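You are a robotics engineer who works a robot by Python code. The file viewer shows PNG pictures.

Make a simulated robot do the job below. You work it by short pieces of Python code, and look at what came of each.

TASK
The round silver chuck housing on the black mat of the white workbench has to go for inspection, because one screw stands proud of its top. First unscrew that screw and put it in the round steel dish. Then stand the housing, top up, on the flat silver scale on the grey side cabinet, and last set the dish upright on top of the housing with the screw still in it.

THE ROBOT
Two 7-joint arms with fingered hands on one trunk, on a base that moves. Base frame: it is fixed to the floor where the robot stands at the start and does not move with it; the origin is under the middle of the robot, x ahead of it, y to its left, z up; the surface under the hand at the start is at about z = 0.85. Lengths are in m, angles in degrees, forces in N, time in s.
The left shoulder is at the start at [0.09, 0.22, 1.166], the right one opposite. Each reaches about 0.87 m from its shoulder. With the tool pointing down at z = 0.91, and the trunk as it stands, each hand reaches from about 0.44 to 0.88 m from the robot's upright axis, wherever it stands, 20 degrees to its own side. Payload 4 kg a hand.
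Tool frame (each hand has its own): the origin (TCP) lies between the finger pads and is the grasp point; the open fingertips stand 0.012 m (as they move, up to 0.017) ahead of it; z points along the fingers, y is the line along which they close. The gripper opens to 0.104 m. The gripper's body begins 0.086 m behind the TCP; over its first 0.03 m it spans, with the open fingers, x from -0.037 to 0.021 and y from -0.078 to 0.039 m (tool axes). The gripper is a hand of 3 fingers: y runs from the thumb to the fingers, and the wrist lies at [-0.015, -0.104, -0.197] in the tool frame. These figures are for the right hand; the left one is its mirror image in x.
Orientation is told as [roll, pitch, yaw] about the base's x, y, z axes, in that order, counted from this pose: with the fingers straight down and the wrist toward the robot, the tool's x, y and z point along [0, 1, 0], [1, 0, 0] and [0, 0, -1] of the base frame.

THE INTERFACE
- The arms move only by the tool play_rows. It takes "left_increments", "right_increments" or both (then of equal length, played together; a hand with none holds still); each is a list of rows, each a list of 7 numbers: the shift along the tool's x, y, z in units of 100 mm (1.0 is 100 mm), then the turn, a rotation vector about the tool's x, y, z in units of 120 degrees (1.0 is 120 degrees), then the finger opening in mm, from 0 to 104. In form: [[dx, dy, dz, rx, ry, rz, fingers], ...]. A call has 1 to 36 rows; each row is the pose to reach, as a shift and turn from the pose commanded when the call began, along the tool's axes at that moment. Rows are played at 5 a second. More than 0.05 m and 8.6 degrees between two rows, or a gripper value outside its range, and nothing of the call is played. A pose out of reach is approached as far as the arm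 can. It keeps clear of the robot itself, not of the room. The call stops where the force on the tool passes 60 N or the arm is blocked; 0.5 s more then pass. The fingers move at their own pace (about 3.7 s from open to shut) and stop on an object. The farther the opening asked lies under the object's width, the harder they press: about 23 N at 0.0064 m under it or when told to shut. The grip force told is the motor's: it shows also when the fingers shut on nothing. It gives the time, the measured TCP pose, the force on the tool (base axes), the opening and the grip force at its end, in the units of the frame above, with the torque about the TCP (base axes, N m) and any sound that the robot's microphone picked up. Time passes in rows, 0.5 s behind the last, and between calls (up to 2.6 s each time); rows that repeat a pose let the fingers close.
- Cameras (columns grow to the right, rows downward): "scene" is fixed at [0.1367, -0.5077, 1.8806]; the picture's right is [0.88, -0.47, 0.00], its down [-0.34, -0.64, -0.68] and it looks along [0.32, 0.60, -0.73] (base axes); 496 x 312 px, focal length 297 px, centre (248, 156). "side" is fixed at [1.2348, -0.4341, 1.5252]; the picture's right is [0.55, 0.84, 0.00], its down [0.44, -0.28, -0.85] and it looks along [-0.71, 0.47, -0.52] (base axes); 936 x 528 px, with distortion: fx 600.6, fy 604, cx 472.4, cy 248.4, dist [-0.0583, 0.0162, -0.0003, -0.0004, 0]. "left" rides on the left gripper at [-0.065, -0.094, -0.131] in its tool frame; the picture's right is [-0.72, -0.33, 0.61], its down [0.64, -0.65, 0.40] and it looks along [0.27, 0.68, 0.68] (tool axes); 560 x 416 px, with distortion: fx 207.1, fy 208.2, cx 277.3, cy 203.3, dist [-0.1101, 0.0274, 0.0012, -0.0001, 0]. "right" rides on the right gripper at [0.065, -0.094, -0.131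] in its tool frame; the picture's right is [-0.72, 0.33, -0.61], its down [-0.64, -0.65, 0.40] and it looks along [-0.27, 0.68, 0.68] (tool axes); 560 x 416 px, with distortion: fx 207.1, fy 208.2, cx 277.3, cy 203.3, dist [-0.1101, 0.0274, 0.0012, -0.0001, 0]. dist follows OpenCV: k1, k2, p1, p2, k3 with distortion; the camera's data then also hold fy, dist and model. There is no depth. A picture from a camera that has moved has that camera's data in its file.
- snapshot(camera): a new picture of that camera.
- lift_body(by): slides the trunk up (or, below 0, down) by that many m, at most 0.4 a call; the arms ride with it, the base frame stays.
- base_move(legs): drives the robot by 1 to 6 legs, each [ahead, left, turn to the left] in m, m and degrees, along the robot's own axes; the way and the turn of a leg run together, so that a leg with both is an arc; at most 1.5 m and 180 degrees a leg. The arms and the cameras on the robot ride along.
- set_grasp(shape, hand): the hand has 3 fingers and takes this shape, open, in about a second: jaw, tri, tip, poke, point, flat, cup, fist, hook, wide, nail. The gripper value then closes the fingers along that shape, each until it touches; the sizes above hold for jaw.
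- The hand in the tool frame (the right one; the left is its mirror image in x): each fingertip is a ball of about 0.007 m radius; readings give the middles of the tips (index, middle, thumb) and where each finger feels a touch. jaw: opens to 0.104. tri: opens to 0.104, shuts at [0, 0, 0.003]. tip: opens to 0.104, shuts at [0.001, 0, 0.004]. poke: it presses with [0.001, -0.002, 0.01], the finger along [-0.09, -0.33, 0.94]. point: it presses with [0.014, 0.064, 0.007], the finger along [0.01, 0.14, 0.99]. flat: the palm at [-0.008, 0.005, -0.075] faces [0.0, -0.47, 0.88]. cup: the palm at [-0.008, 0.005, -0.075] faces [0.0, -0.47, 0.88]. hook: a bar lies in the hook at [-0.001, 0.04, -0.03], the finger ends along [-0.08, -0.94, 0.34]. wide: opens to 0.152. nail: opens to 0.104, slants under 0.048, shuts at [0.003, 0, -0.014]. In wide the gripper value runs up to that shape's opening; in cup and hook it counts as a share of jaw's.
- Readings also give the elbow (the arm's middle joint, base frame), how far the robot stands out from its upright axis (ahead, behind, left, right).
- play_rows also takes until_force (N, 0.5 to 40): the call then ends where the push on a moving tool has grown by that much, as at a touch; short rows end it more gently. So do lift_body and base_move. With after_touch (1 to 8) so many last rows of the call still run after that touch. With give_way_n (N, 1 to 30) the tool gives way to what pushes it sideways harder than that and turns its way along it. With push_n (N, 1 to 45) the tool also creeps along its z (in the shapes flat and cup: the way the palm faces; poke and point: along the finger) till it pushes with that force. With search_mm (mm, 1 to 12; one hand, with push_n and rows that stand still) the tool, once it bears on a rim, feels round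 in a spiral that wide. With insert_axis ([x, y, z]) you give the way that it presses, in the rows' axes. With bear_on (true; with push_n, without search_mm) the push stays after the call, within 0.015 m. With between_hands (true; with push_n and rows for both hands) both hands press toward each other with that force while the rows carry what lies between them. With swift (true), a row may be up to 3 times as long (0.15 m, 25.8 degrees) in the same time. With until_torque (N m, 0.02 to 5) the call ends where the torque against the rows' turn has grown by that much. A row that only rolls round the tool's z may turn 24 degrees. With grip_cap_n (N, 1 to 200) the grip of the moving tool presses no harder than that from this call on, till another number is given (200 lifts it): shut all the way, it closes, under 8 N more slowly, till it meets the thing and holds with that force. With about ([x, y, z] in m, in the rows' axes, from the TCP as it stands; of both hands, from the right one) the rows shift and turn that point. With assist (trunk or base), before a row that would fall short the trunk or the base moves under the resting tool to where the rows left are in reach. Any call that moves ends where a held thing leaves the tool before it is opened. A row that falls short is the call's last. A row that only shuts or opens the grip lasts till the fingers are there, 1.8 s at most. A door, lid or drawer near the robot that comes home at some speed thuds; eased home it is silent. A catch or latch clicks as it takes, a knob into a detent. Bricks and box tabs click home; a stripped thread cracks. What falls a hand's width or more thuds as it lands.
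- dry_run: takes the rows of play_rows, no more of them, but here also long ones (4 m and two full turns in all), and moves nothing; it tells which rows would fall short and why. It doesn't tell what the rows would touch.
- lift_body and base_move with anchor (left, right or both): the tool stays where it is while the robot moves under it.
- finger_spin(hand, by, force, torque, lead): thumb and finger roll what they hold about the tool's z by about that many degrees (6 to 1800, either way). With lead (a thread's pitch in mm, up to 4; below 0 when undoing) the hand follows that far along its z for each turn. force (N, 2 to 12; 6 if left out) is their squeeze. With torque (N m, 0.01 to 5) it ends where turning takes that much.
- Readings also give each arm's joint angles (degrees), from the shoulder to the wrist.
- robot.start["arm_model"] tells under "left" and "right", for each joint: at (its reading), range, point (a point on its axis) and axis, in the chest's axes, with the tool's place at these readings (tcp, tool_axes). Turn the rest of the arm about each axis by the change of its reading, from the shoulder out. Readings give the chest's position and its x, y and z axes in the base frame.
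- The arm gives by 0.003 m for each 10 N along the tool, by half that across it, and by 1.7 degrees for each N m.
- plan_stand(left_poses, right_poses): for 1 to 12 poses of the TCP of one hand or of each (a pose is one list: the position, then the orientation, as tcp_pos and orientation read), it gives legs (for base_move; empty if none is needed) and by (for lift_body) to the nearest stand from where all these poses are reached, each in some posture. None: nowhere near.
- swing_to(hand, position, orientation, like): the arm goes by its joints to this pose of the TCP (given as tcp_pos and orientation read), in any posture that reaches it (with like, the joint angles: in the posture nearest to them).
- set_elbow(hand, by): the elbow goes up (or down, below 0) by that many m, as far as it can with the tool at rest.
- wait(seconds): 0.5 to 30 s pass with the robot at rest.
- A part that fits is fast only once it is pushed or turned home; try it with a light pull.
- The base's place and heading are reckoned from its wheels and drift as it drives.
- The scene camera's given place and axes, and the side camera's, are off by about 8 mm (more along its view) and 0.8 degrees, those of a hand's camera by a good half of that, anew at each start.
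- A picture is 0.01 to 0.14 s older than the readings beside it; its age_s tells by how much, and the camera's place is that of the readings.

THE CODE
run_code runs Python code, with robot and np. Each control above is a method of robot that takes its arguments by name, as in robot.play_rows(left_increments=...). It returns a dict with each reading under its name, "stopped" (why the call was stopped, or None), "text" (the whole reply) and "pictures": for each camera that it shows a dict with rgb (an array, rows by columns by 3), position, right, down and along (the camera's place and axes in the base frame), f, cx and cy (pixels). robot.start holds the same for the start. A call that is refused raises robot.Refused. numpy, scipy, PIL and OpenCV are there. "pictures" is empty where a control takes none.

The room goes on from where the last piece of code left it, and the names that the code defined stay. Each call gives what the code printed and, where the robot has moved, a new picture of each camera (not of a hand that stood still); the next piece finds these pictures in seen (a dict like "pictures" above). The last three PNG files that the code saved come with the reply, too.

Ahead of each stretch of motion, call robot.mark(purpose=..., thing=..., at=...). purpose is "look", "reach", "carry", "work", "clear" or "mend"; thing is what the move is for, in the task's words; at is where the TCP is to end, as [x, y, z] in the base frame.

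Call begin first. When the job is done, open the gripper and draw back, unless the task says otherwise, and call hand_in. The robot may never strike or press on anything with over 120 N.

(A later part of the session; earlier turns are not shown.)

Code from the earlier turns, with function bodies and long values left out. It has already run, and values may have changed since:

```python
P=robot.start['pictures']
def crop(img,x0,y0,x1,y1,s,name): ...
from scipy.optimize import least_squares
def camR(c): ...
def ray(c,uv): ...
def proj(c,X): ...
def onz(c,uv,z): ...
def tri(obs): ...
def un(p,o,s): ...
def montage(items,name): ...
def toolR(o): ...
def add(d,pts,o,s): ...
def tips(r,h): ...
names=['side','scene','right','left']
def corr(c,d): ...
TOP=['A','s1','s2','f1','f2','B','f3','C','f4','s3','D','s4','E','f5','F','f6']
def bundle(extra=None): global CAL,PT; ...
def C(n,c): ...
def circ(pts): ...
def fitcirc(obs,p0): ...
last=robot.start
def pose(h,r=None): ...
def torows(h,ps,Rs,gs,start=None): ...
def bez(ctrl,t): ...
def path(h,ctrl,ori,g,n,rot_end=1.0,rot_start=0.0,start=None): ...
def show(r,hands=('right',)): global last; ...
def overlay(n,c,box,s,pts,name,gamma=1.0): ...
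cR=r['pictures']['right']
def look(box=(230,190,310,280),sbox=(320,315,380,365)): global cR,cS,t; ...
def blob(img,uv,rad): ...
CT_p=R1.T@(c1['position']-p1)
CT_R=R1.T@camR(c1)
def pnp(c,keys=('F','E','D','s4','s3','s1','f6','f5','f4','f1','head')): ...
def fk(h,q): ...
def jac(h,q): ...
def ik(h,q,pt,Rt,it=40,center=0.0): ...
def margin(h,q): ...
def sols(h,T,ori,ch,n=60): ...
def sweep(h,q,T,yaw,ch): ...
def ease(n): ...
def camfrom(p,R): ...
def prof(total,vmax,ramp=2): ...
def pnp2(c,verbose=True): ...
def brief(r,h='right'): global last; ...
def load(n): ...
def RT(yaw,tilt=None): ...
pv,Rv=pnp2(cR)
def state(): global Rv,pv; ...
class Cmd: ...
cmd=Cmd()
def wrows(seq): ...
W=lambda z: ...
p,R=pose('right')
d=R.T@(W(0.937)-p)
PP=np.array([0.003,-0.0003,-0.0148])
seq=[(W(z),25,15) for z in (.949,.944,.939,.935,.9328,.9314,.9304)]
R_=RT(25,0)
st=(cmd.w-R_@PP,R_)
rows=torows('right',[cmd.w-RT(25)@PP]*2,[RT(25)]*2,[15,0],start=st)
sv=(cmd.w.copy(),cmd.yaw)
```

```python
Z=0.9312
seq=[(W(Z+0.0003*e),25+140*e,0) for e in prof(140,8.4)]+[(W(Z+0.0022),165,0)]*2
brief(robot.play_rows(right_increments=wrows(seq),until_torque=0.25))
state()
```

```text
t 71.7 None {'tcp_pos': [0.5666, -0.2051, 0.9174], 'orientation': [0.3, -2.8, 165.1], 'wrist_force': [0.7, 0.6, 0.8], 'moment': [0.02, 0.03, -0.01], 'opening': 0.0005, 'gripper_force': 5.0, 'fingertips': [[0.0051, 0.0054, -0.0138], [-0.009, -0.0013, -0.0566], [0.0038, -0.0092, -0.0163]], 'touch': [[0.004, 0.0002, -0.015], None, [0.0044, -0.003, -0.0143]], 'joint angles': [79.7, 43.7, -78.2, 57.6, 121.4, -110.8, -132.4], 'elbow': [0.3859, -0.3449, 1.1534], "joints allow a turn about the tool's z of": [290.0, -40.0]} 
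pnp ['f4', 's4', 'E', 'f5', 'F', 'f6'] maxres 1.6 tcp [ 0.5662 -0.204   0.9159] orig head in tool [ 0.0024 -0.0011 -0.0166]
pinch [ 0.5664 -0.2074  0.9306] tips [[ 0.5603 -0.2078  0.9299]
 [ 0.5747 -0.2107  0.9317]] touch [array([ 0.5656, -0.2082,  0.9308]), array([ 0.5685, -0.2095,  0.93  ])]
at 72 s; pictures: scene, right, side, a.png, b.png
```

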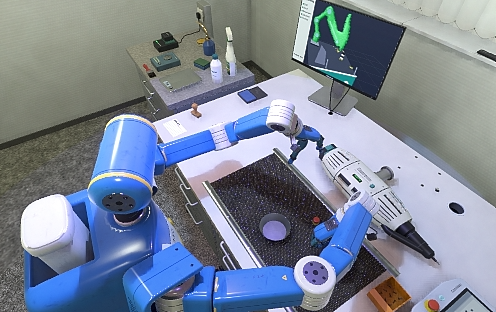

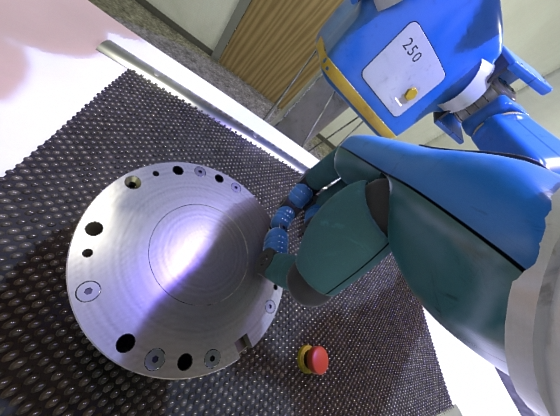

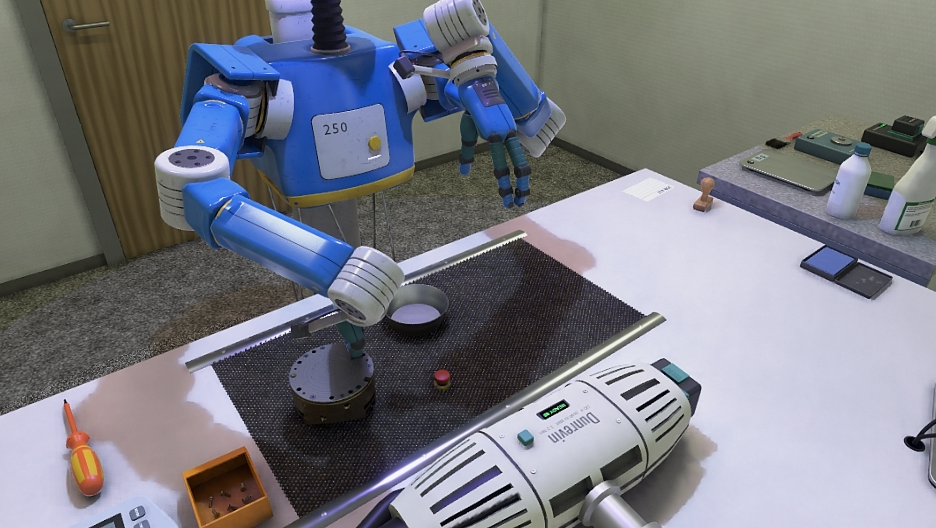

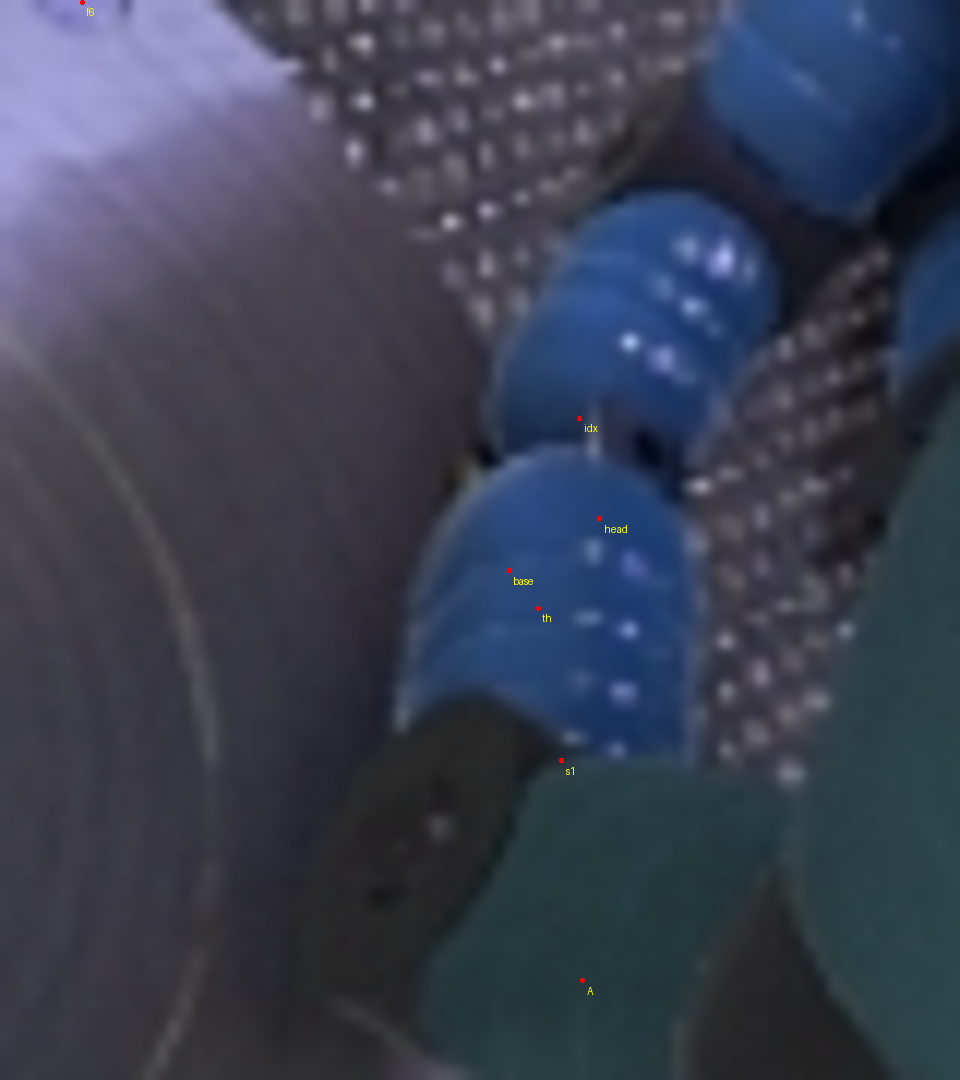

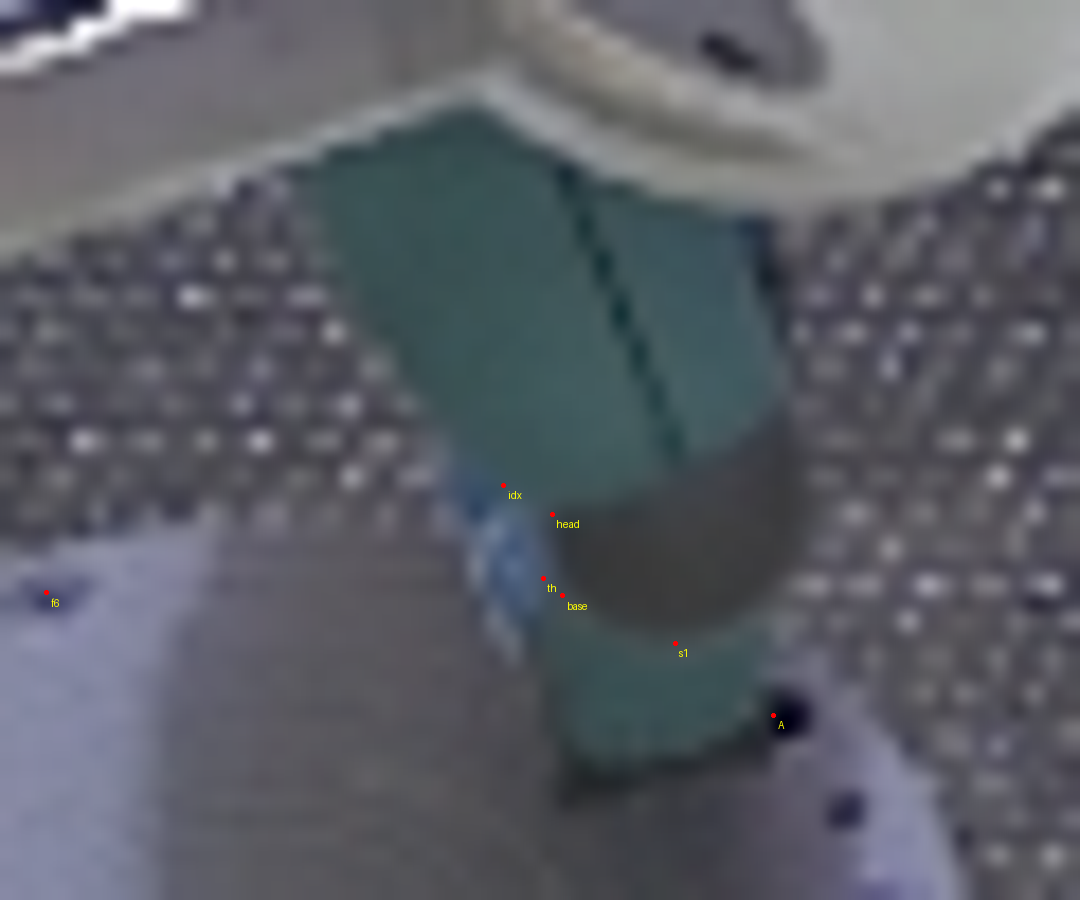

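```python
def pnp2(c,verbose=True):
    c=C('right',c); big='ABCDEF'; img=c['rgb'].astype(float); ks=[];uvs=[]
    for k in TOP:
        u0=proj(c,PT[k])[0]; a=np.linspace(0,2*np.pi,12,endpoint=False)
        sc=np.linalg.norm(proj(c,PT[k]+.001*np.c_[np.cos(a),np.sin(a),0*a])-u0,axis=1).max()
        r_=int(round(sc*(3.2 if k in big else 1.7)+1.5))
        if not(20<u0[0]<540 and 20<u0[1]<396): continue
        try: u=blob(c['rgb'],blob(c['rgb'],u0,r_+2),r_)
        except Exception: continue
        ring=img[np.round(u[1]+r_*np.sin(a)).astype(int),np.round(u[0]+r_*np.cos(a)).astype(int)]
        if np.linalg.norm(u-u0)<3.5*sc and (ring[:,0]>0.85*ring[:,1]).all() and ring.mean(1).min()>img[int(round(u[1])),int(round(u[0]))].mean()+12 and k[0]!='f': ks.append(k);uvs.append(u)
    X=np.array([PT[k] for k in ks]); uv=np.array(uvs)
    s=least_squares(lambda d:np.r_[(proj(corr(c,d),X)-uv).ravel()/.2,d[3:]/.002,d[:3]/.002],np.zeros(6),loss='soft_l1',x_scale=.001)
    c2=corr(c,s.x); R=camR(c2)@CT_R.T; p=c2['position']-R@CT_p
    if verbose: print('pnp',ks,'maxres',np.abs(s.fun[:-6]*.2).max().round(1),'tcp',p,'orig head in tool',R.T@(PT['head']-p))
    return p,R
pv,Rv=pnp2(cR); cv_=camfrom(pv,Rv); print('pinch',pv+Rv@PP)
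for dz in (0,.001,.002,.003,.004): print(dz,(proj(cv_,W(.9324+dz))[0]+.5-[262,208])*28)
crop(np.clip((cR['rgb']/255.)**.6*255,0,255),262,208,300,246,28,'a.png')
cL=robot.snapshot(camera='left')['pictures']['left']; crop(np.clip((cL['rgb']/255.)**.7*255,0,255),470,180,560,260,12,'b.png')
```

```text
pnp ['B', 'C', 's3', 'D', 's4', 'E', 'F'] maxres 0.6 tcp [ 0.5677 -0.2039  0.9185] orig head in tool [ 0.0032  0.0002 -0.0139]
pinch [ 0.5679 -0.207   0.9333]
0 [466.4895 616.4662]
0.001 [491.1639 602.6931]
0.002 [516.0591 588.7932]
0.003 [541.1777 574.765 ]
0.004 [566.5221 560.6068]
at 72 s; pictures: a.png, b.png
```

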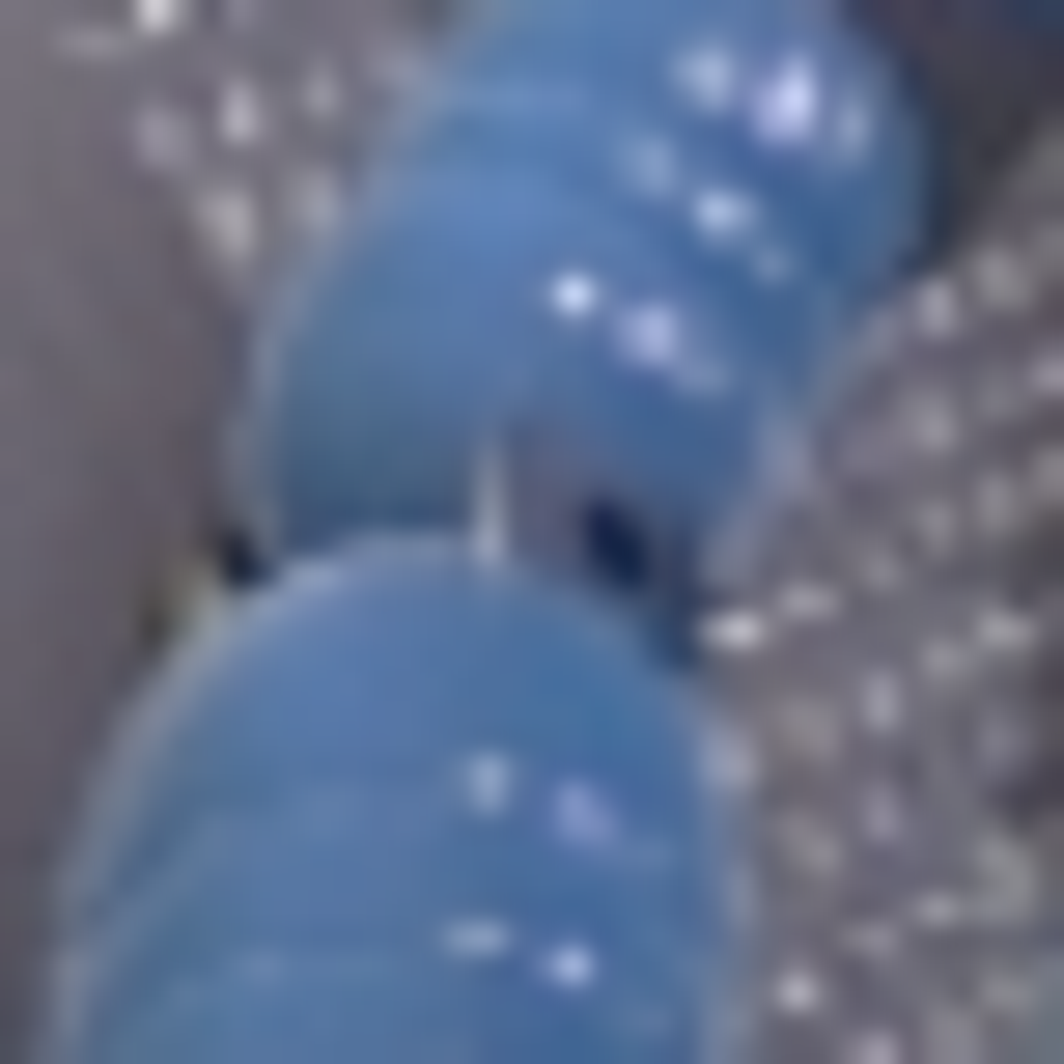

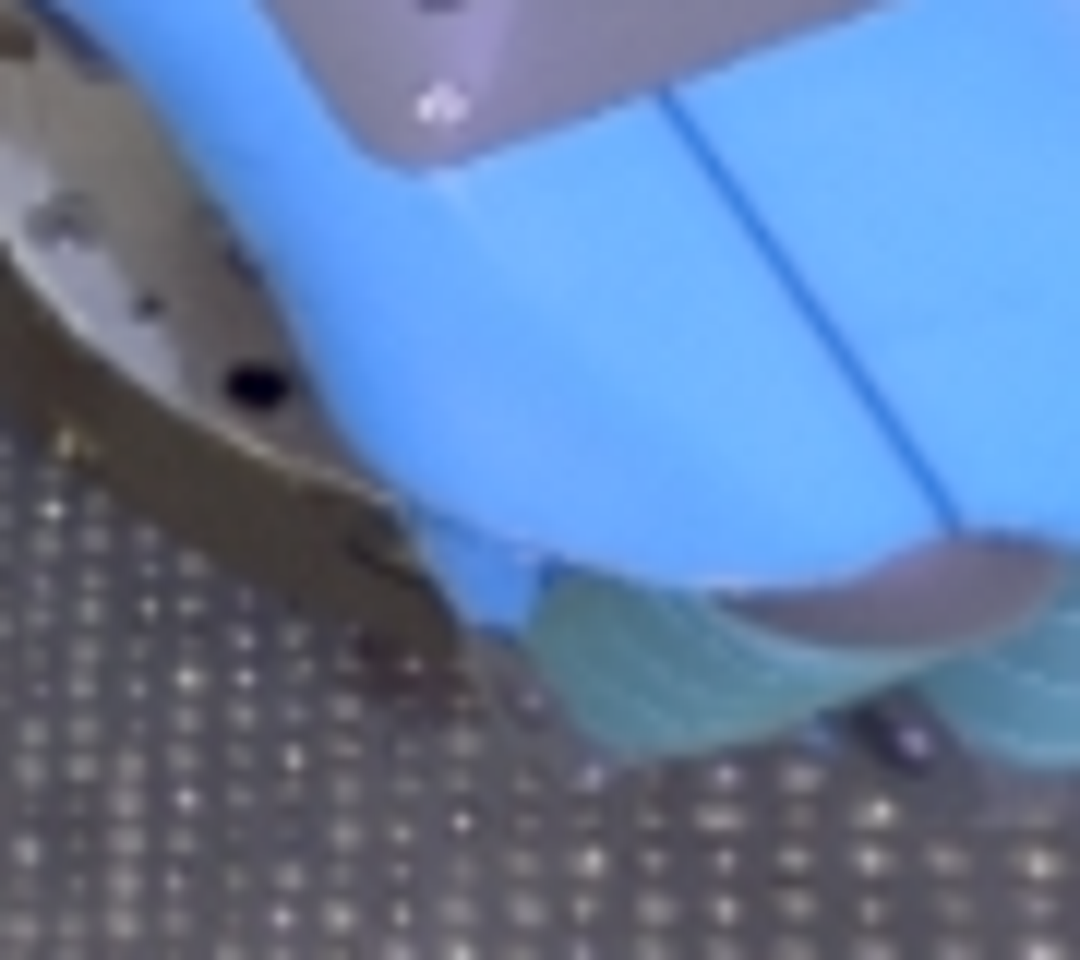

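```python
cs,cc,cr,cl=[C(n,P[n]) for n in names]
o=[(cs,un(p,(270,270),6)) for p in [(672,210),(1074,205),(875,85),(860,325),(730,120),(1020,120),(1020,285),(720,287)]]
o+=[(cl,un(p,(140,0),3)) for p in [(826,1005),(925,906),(1204,1160),(1110,1241),(1100,985),(920,1168)]]
o+=[(cc,un(p,(230,180),7)) for p in [(207,325),(425,330),(315,232)]]
o+=[(cr,un(p,(0,0),3)) for p in [(146,415),(10,496),(60,332)]]
print('dish rim',fitcirc(o,[.5,-.05,.89,.05]))
o=[(cs,un(p,(270,270),6)) for p in [(875,202),(730,280),(1022,268),(780,226),(970,222)]]
o+=[(cl,un(p,(140,0),3)) for p in [(861,1005),(940,936),(1112,1095),(1030,1163)]]
o+=[(cc,un(p,(230,180),7)) for p in [(231,355),(391,355),(311,286)]]
print('dish floor',fitcirc(o,[.5,-.05,.86,.04]))
robot.mark(purpose='carry',thing='screw',at=[0.478,-0.06,0.853])
seq=[(W(z),165,0) for z in (.936,.940,.945,.950,.955)]
brief(robot.play_rows(right_increments=wrows(seq),until_force=3))
state()
```

```text
dish rim (array([ 0.4788, -0.0522,  0.8889,  0.0579]), np.float64(0.0021942662026389823))
dish floor (array([ 0.4784, -0.0527,  0.8546,  0.0443]), np.float64(0.0014470812600484231))
t 73.1 None {'tcp_pos': [0.5666, -0.2042, 0.9392], 'orientation': [0.3, -2.8, 165.1], 'wrist_force': [0.3, -0.6, 0.3], 'moment': [-0.01, -0.01, 0.02], 'opening': 0.0004, 'gripper_force': 5.0, 'fingertips': [[0.0051, 0.0054, -0.0138], [-0.009, -0.0013, -0.0566], [0.0038, -0.0092, -0.0163]], 'touch': [[0.0041, 0.0, -0.0151], None, [0.0042, -0.0034, -0.0151]], 'joint angles': [81.9, 44.8, -79.2, 58.5, 123.6, -111.7, -131.6], 'elbow': [0.3849, -0.3459, 1.1647], "joints allow a turn about the tool's z of": [290.0, -40.0]} 
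pnp ['s2', 'B', 'C', 's3', 'D', 's4', 'E', 'F'] maxres 0.5 tcp [ 0.5671 -0.2039  0.9397] orig head in tool [ 0.003  -0.0013  0.0072]
pinch [ 0.5673 -0.207   0.9544] tips [[ 0.5612 -0.2076  0.9537]
 [ 0.5758 -0.2101  0.9555]] touch [array([ 0.5668, -0.208 ,  0.9548]), array([ 0.57  , -0.209 ,  0.9546])]
at 73 s; pictures: scene, right, side, a.png, b.png
```

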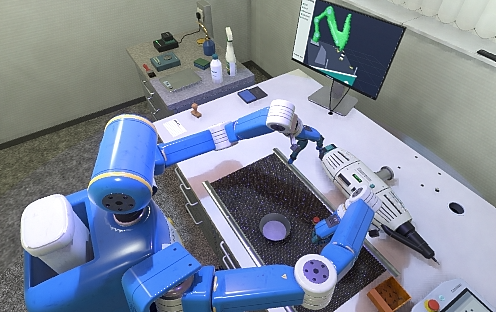

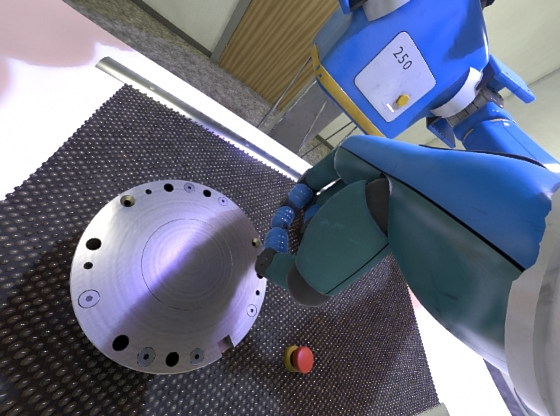

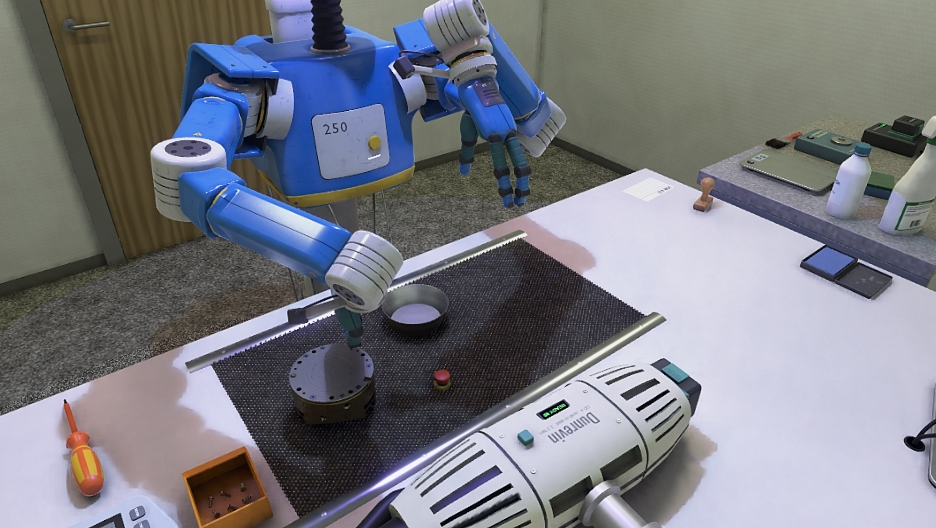

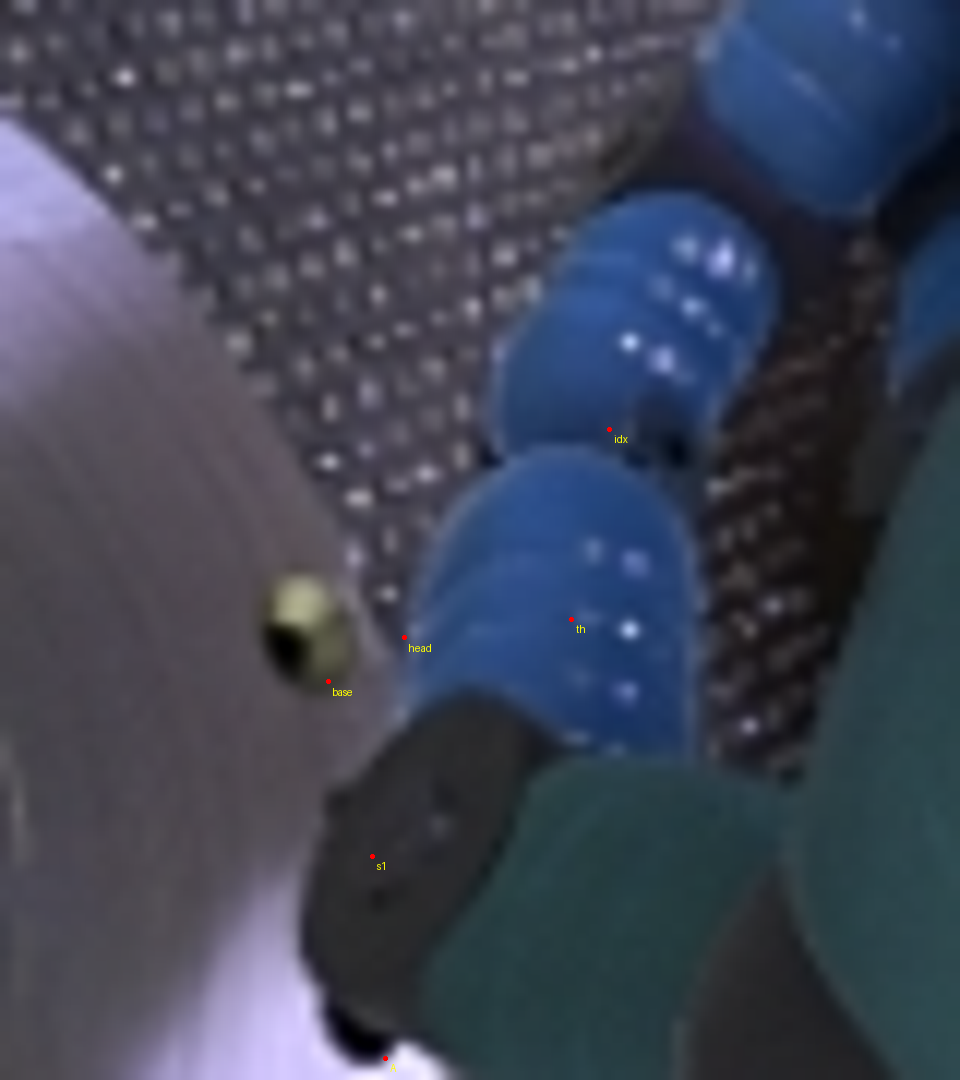

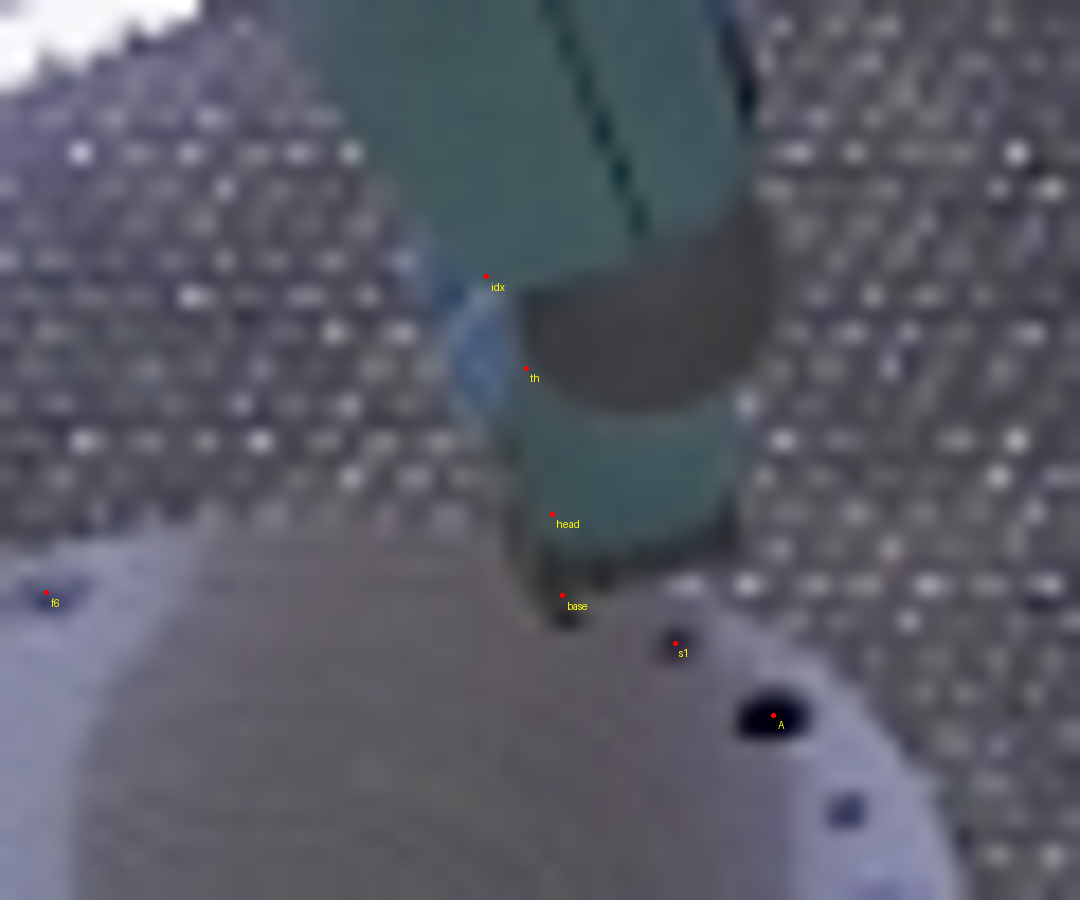

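```python
DISH=np.array([0.4786,-0.0525]); tg=DISH+[0,-0.003]
ctrl=[cmd.w,[0.50,-0.09,0.960],np.r_[tg,0.955],np.r_[tg,0.895]]
e_=prof(75,8.3); tt=np.linspace(0,1,200); pts_=np.array([bez(ctrl,x) for x in tt]); s_=np.r_[0,np.cumsum(np.linalg.norm(np.diff(pts_,axis=0),axis=1))]; s_/=s_[-1]
seq=[(bez(ctrl,np.interp(e2,s_,tt)),165-75*e,0) for e,e2 in zip(e_,ease(len(e_)))]
rows=wrows(seq); dr=robot.dry_run(right_increments=rows)['text']; print(dr)
if dr.startswith('every'):
    brief(robot.play_rows(right_increments=rows))
    if last['stopped'] is None:
        brief(robot.play_rows(right_increments=wrows([(np.r_[tg,z],90,0) for z in (.890,.885,.880,.875,.870,.866)]),until_force=2.5))
look(sbox=(380,275,450,340))
```

```text
every row is in reach
right fingertips at the last pose, as now bent (base frame): [[0.477, -0.051, 0.893], [0.49, -0.06, 0.936], [0.479, -0.065, 0.895]]
t 75.9 None {'tcp_pos': [0.4803, -0.0547, 0.8787], 'orientation': [-0.2, -3.2, 90.2], 'wrist_force': [0.7, -0.2, 0.2], 'moment': [-0.01, 0.0, 0.04], 'opening': 0.0004, 'gripper_force': 4.8, 'fingertips': [[0.0051, 0.0054, -0.0138], [-0.009, -0.0013, -0.0566], [0.0038, -0.0092, -0.0163]], 'touch': [[0.0036, 0.0002, -0.0141], None, [0.0034, -0.0035, -0.0145]], 'joint angles': [77.2, 61.7, -86.8, 110.0, 113.7, -37.9, -42.4], 'elbow': [0.3362, -0.4297, 1.1728], "joints allow a turn about the tool's z of": [10.0, -160.0]} 
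t 77.7 None {'tcp_pos': [0.4823, -0.0547, 0.85], 'orientation': [-0.1, -3.3, 90.2], 'wrist_force': [0.4, 0.9, 0.6], 'moment': [-0.01, -0.03, 0.02], 'opening': 0.0004, 'gripper_force': 4.7, 'fingertips': [[0.0051, 0.0054, -0.0138], [-0.009, -0.0013, -0.0566], [0.0038, -0.0092, -0.0163]], 'touch': [[0.004, 0.0004, -0.0133], None, [0.0035, -0.0028, -0.0145]], 'joint angles': [76.2, 59.8, -89.7, 108.3, 113.5, -35.1, -44.5], 'elbow': [0.3402, -0.4246, 1.1636], "joints allow a turn about the tool's z of": [10.0, -160.0]}
at 78 s; pictures: scene, right, side, a.png, b.png
```

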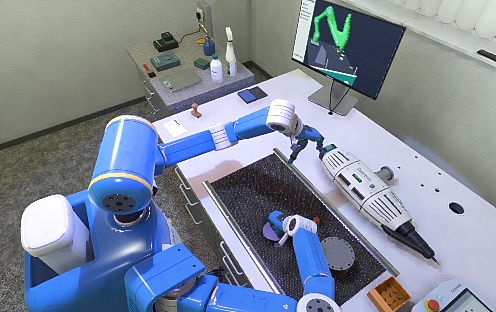

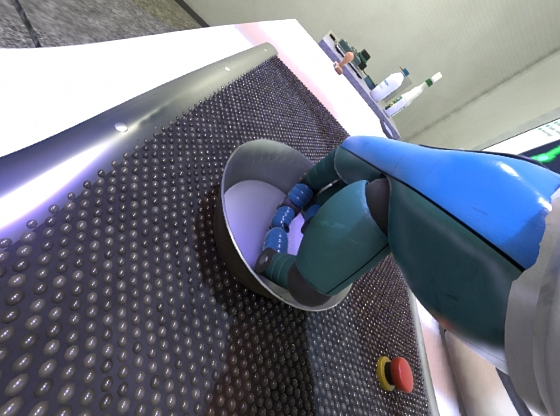

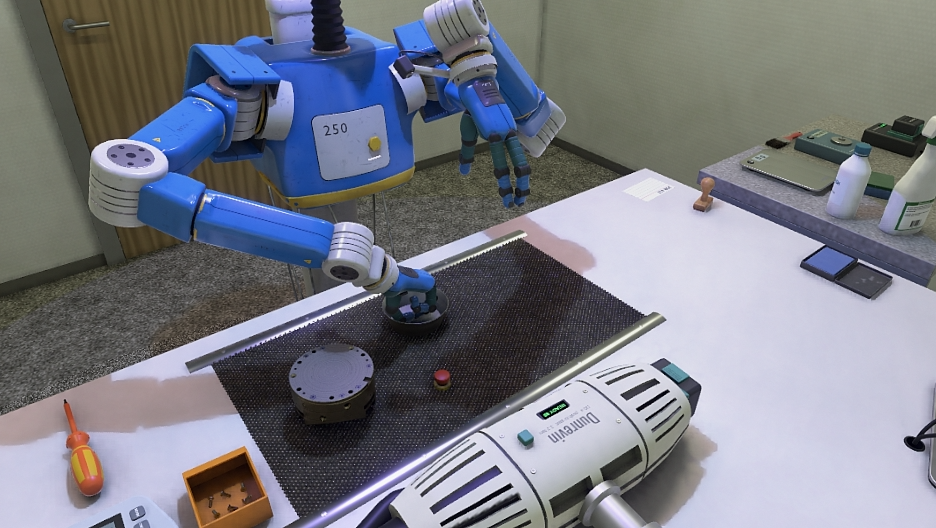

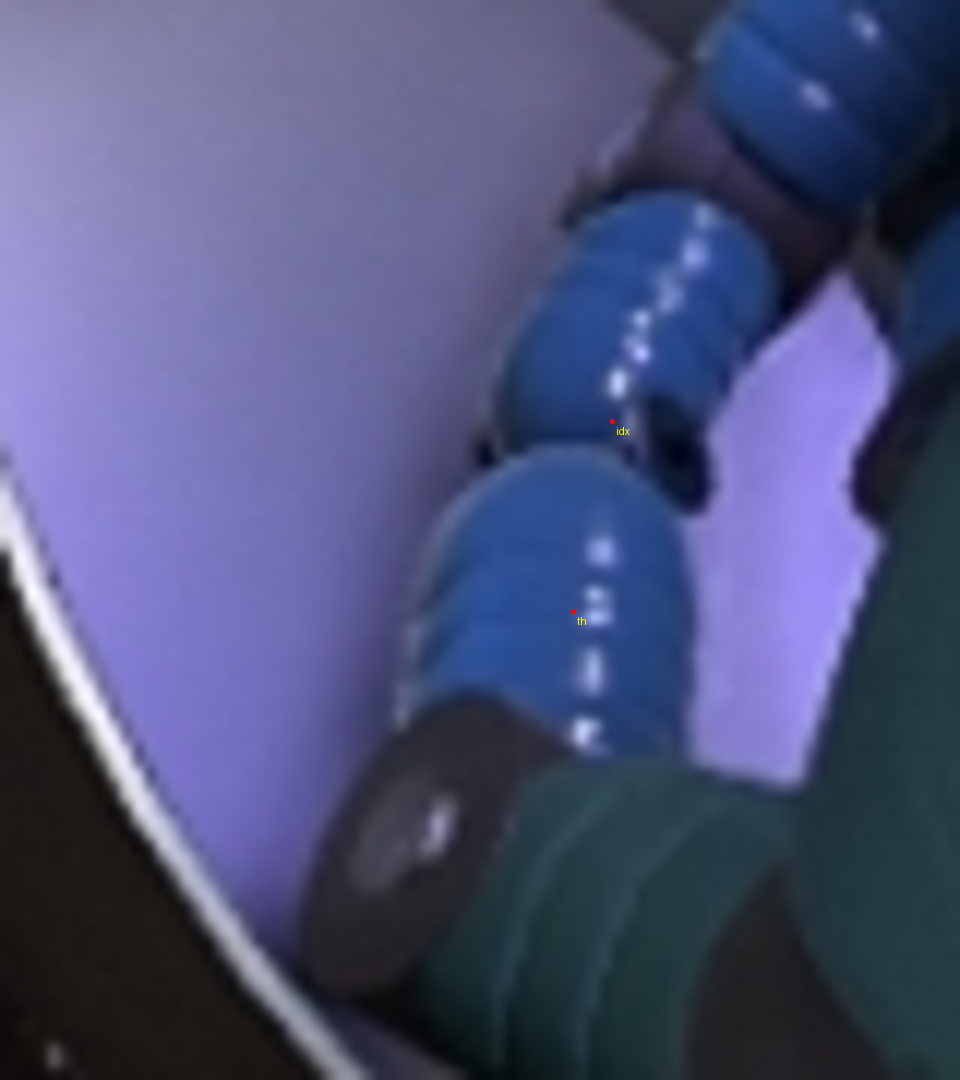

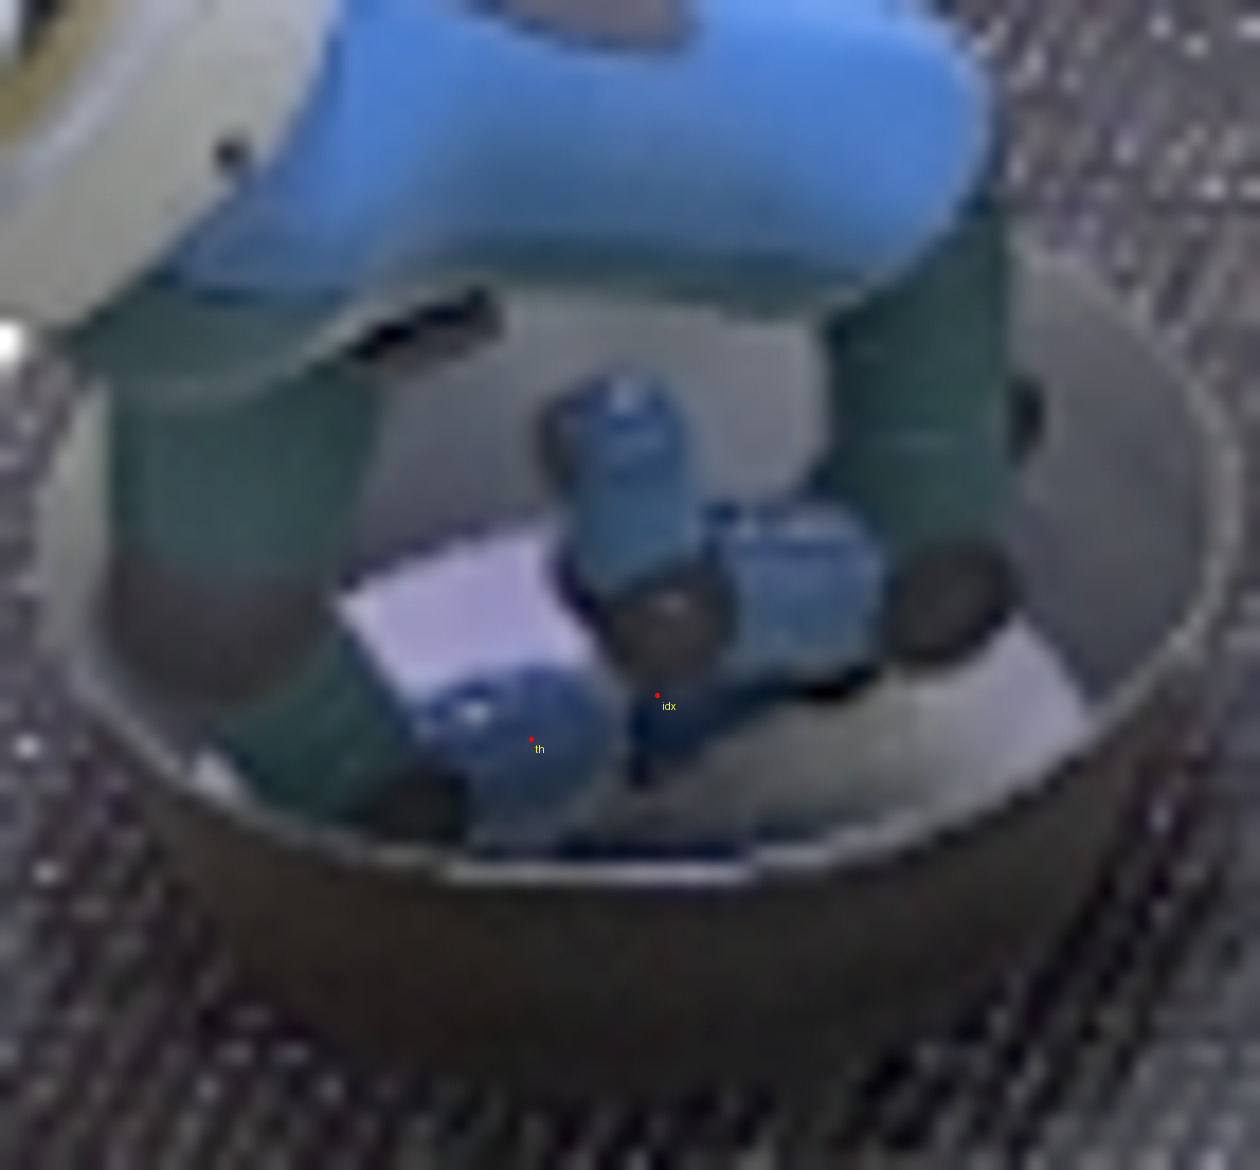

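```python
robot.mark(purpose='clear',thing='screw',at=[0.482,-0.053,0.85])
brief(robot.play_rows(right_increments=[[0,0,0,0,0,0,15]]))
print(last['text'][-200:])
look(sbox=(380,275,450,340)); crop(cR['rgb'],210,130,360,320,6,'c.png')
if not any(last.get('right_touch',[])):
    HC=np.array([0.5982,-0.2507]); YR=35
    tgt=np.r_[HC,0.965]-toolR([0,0,YR])@np.array([-0.001,0,0])
    robot.mark(purpose='reach',thing='chuck housing',at=[0.598,-0.25,0.902])
    rows=path('right',[[0.482,-0.050,0.98],[0.49,-0.06,0.985],tgt],[0,0,YR],104,14,rot_start=0.12)
    for r_ in rows[:4]: r_[6]=15
    dr=robot.dry_run(right_increments=rows)['text']; print(dr)
    if dr.startswith('every'): brief(robot.play_rows(right_increments=rows))
    look(sbox=(380,275,450,340)); crop(cR['rgb'],0,40,200,220,6,'a.png')
```

```text
t 78.8 None {'tcp_pos': [0.4821, -0.0544, 0.8501], 'orientation': [-0.1, -3.3, 90.2], 'wrist_force': [0.0, 0.0, 0.3], 'mean force': [-0.1, -0.02, 0.36], 'moment': [-0.02, -0.01, -0.01], 'opening': 0.0161, 'gripper_force': 0.1, 'fingertips': [[0.003, 0.0156, -0.0135], [-0.0095, -0.0043, -0.0476], [0.0025, -0.0166, -0.0148]], 'joint angles': [76.2, 59.8, -89.7, 108.3, 113.5, -35.1, -44.5], 'elbow': [0.3413, -0.4226, 1.1627], "joints allow a turn about the tool's z of": [10.0, -160.0]} 
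robot x, y, heading: [0.0042, 0.0018, -0.3]
stands out: [0.688, 0.304, 0.309, 0.5]
chest position: [0.0033, -0.0002, 1.1454]
chest axes: [[1.0, 0.0, -0.003], [0.0, 1.0, 0.0008], [0.003, -0.0008, 1.0]]
every row is in reach
right fingertips at the last pose, as now bent (base frame): [[0.607, -0.239, 0.981], [0.598, -0.259, 1.014], [0.582, -0.257, 0.982]]
t 82.1 None {'tcp_pos': [0.5958, -0.2508, 0.9673], 'orientation': [-0.5, 0.0, 35.1], 'wrist_force': [-0.3, 0.1, -0.4], 'moment': [0.02, 0.0, -0.01], 'opening': 0.0924, 'gripper_force': 0.0, 'fingertips': [[-0.0001, 0.0584, 0.0018], [-0.0085, -0.0038, -0.0465], [-0.0002, -0.0605, 0.0014]], 'joint angles': [90.3, 82.4, -95.5, 105.3, 98.9, -37.1, 4.5], 'elbow': [0.2534, -0.4854, 1.2476], "joints allow a turn about the tool's z of": [170.0, -160.0]}
at 82 s; pictures: scene, right, side, c.png, b.png, a.png
```

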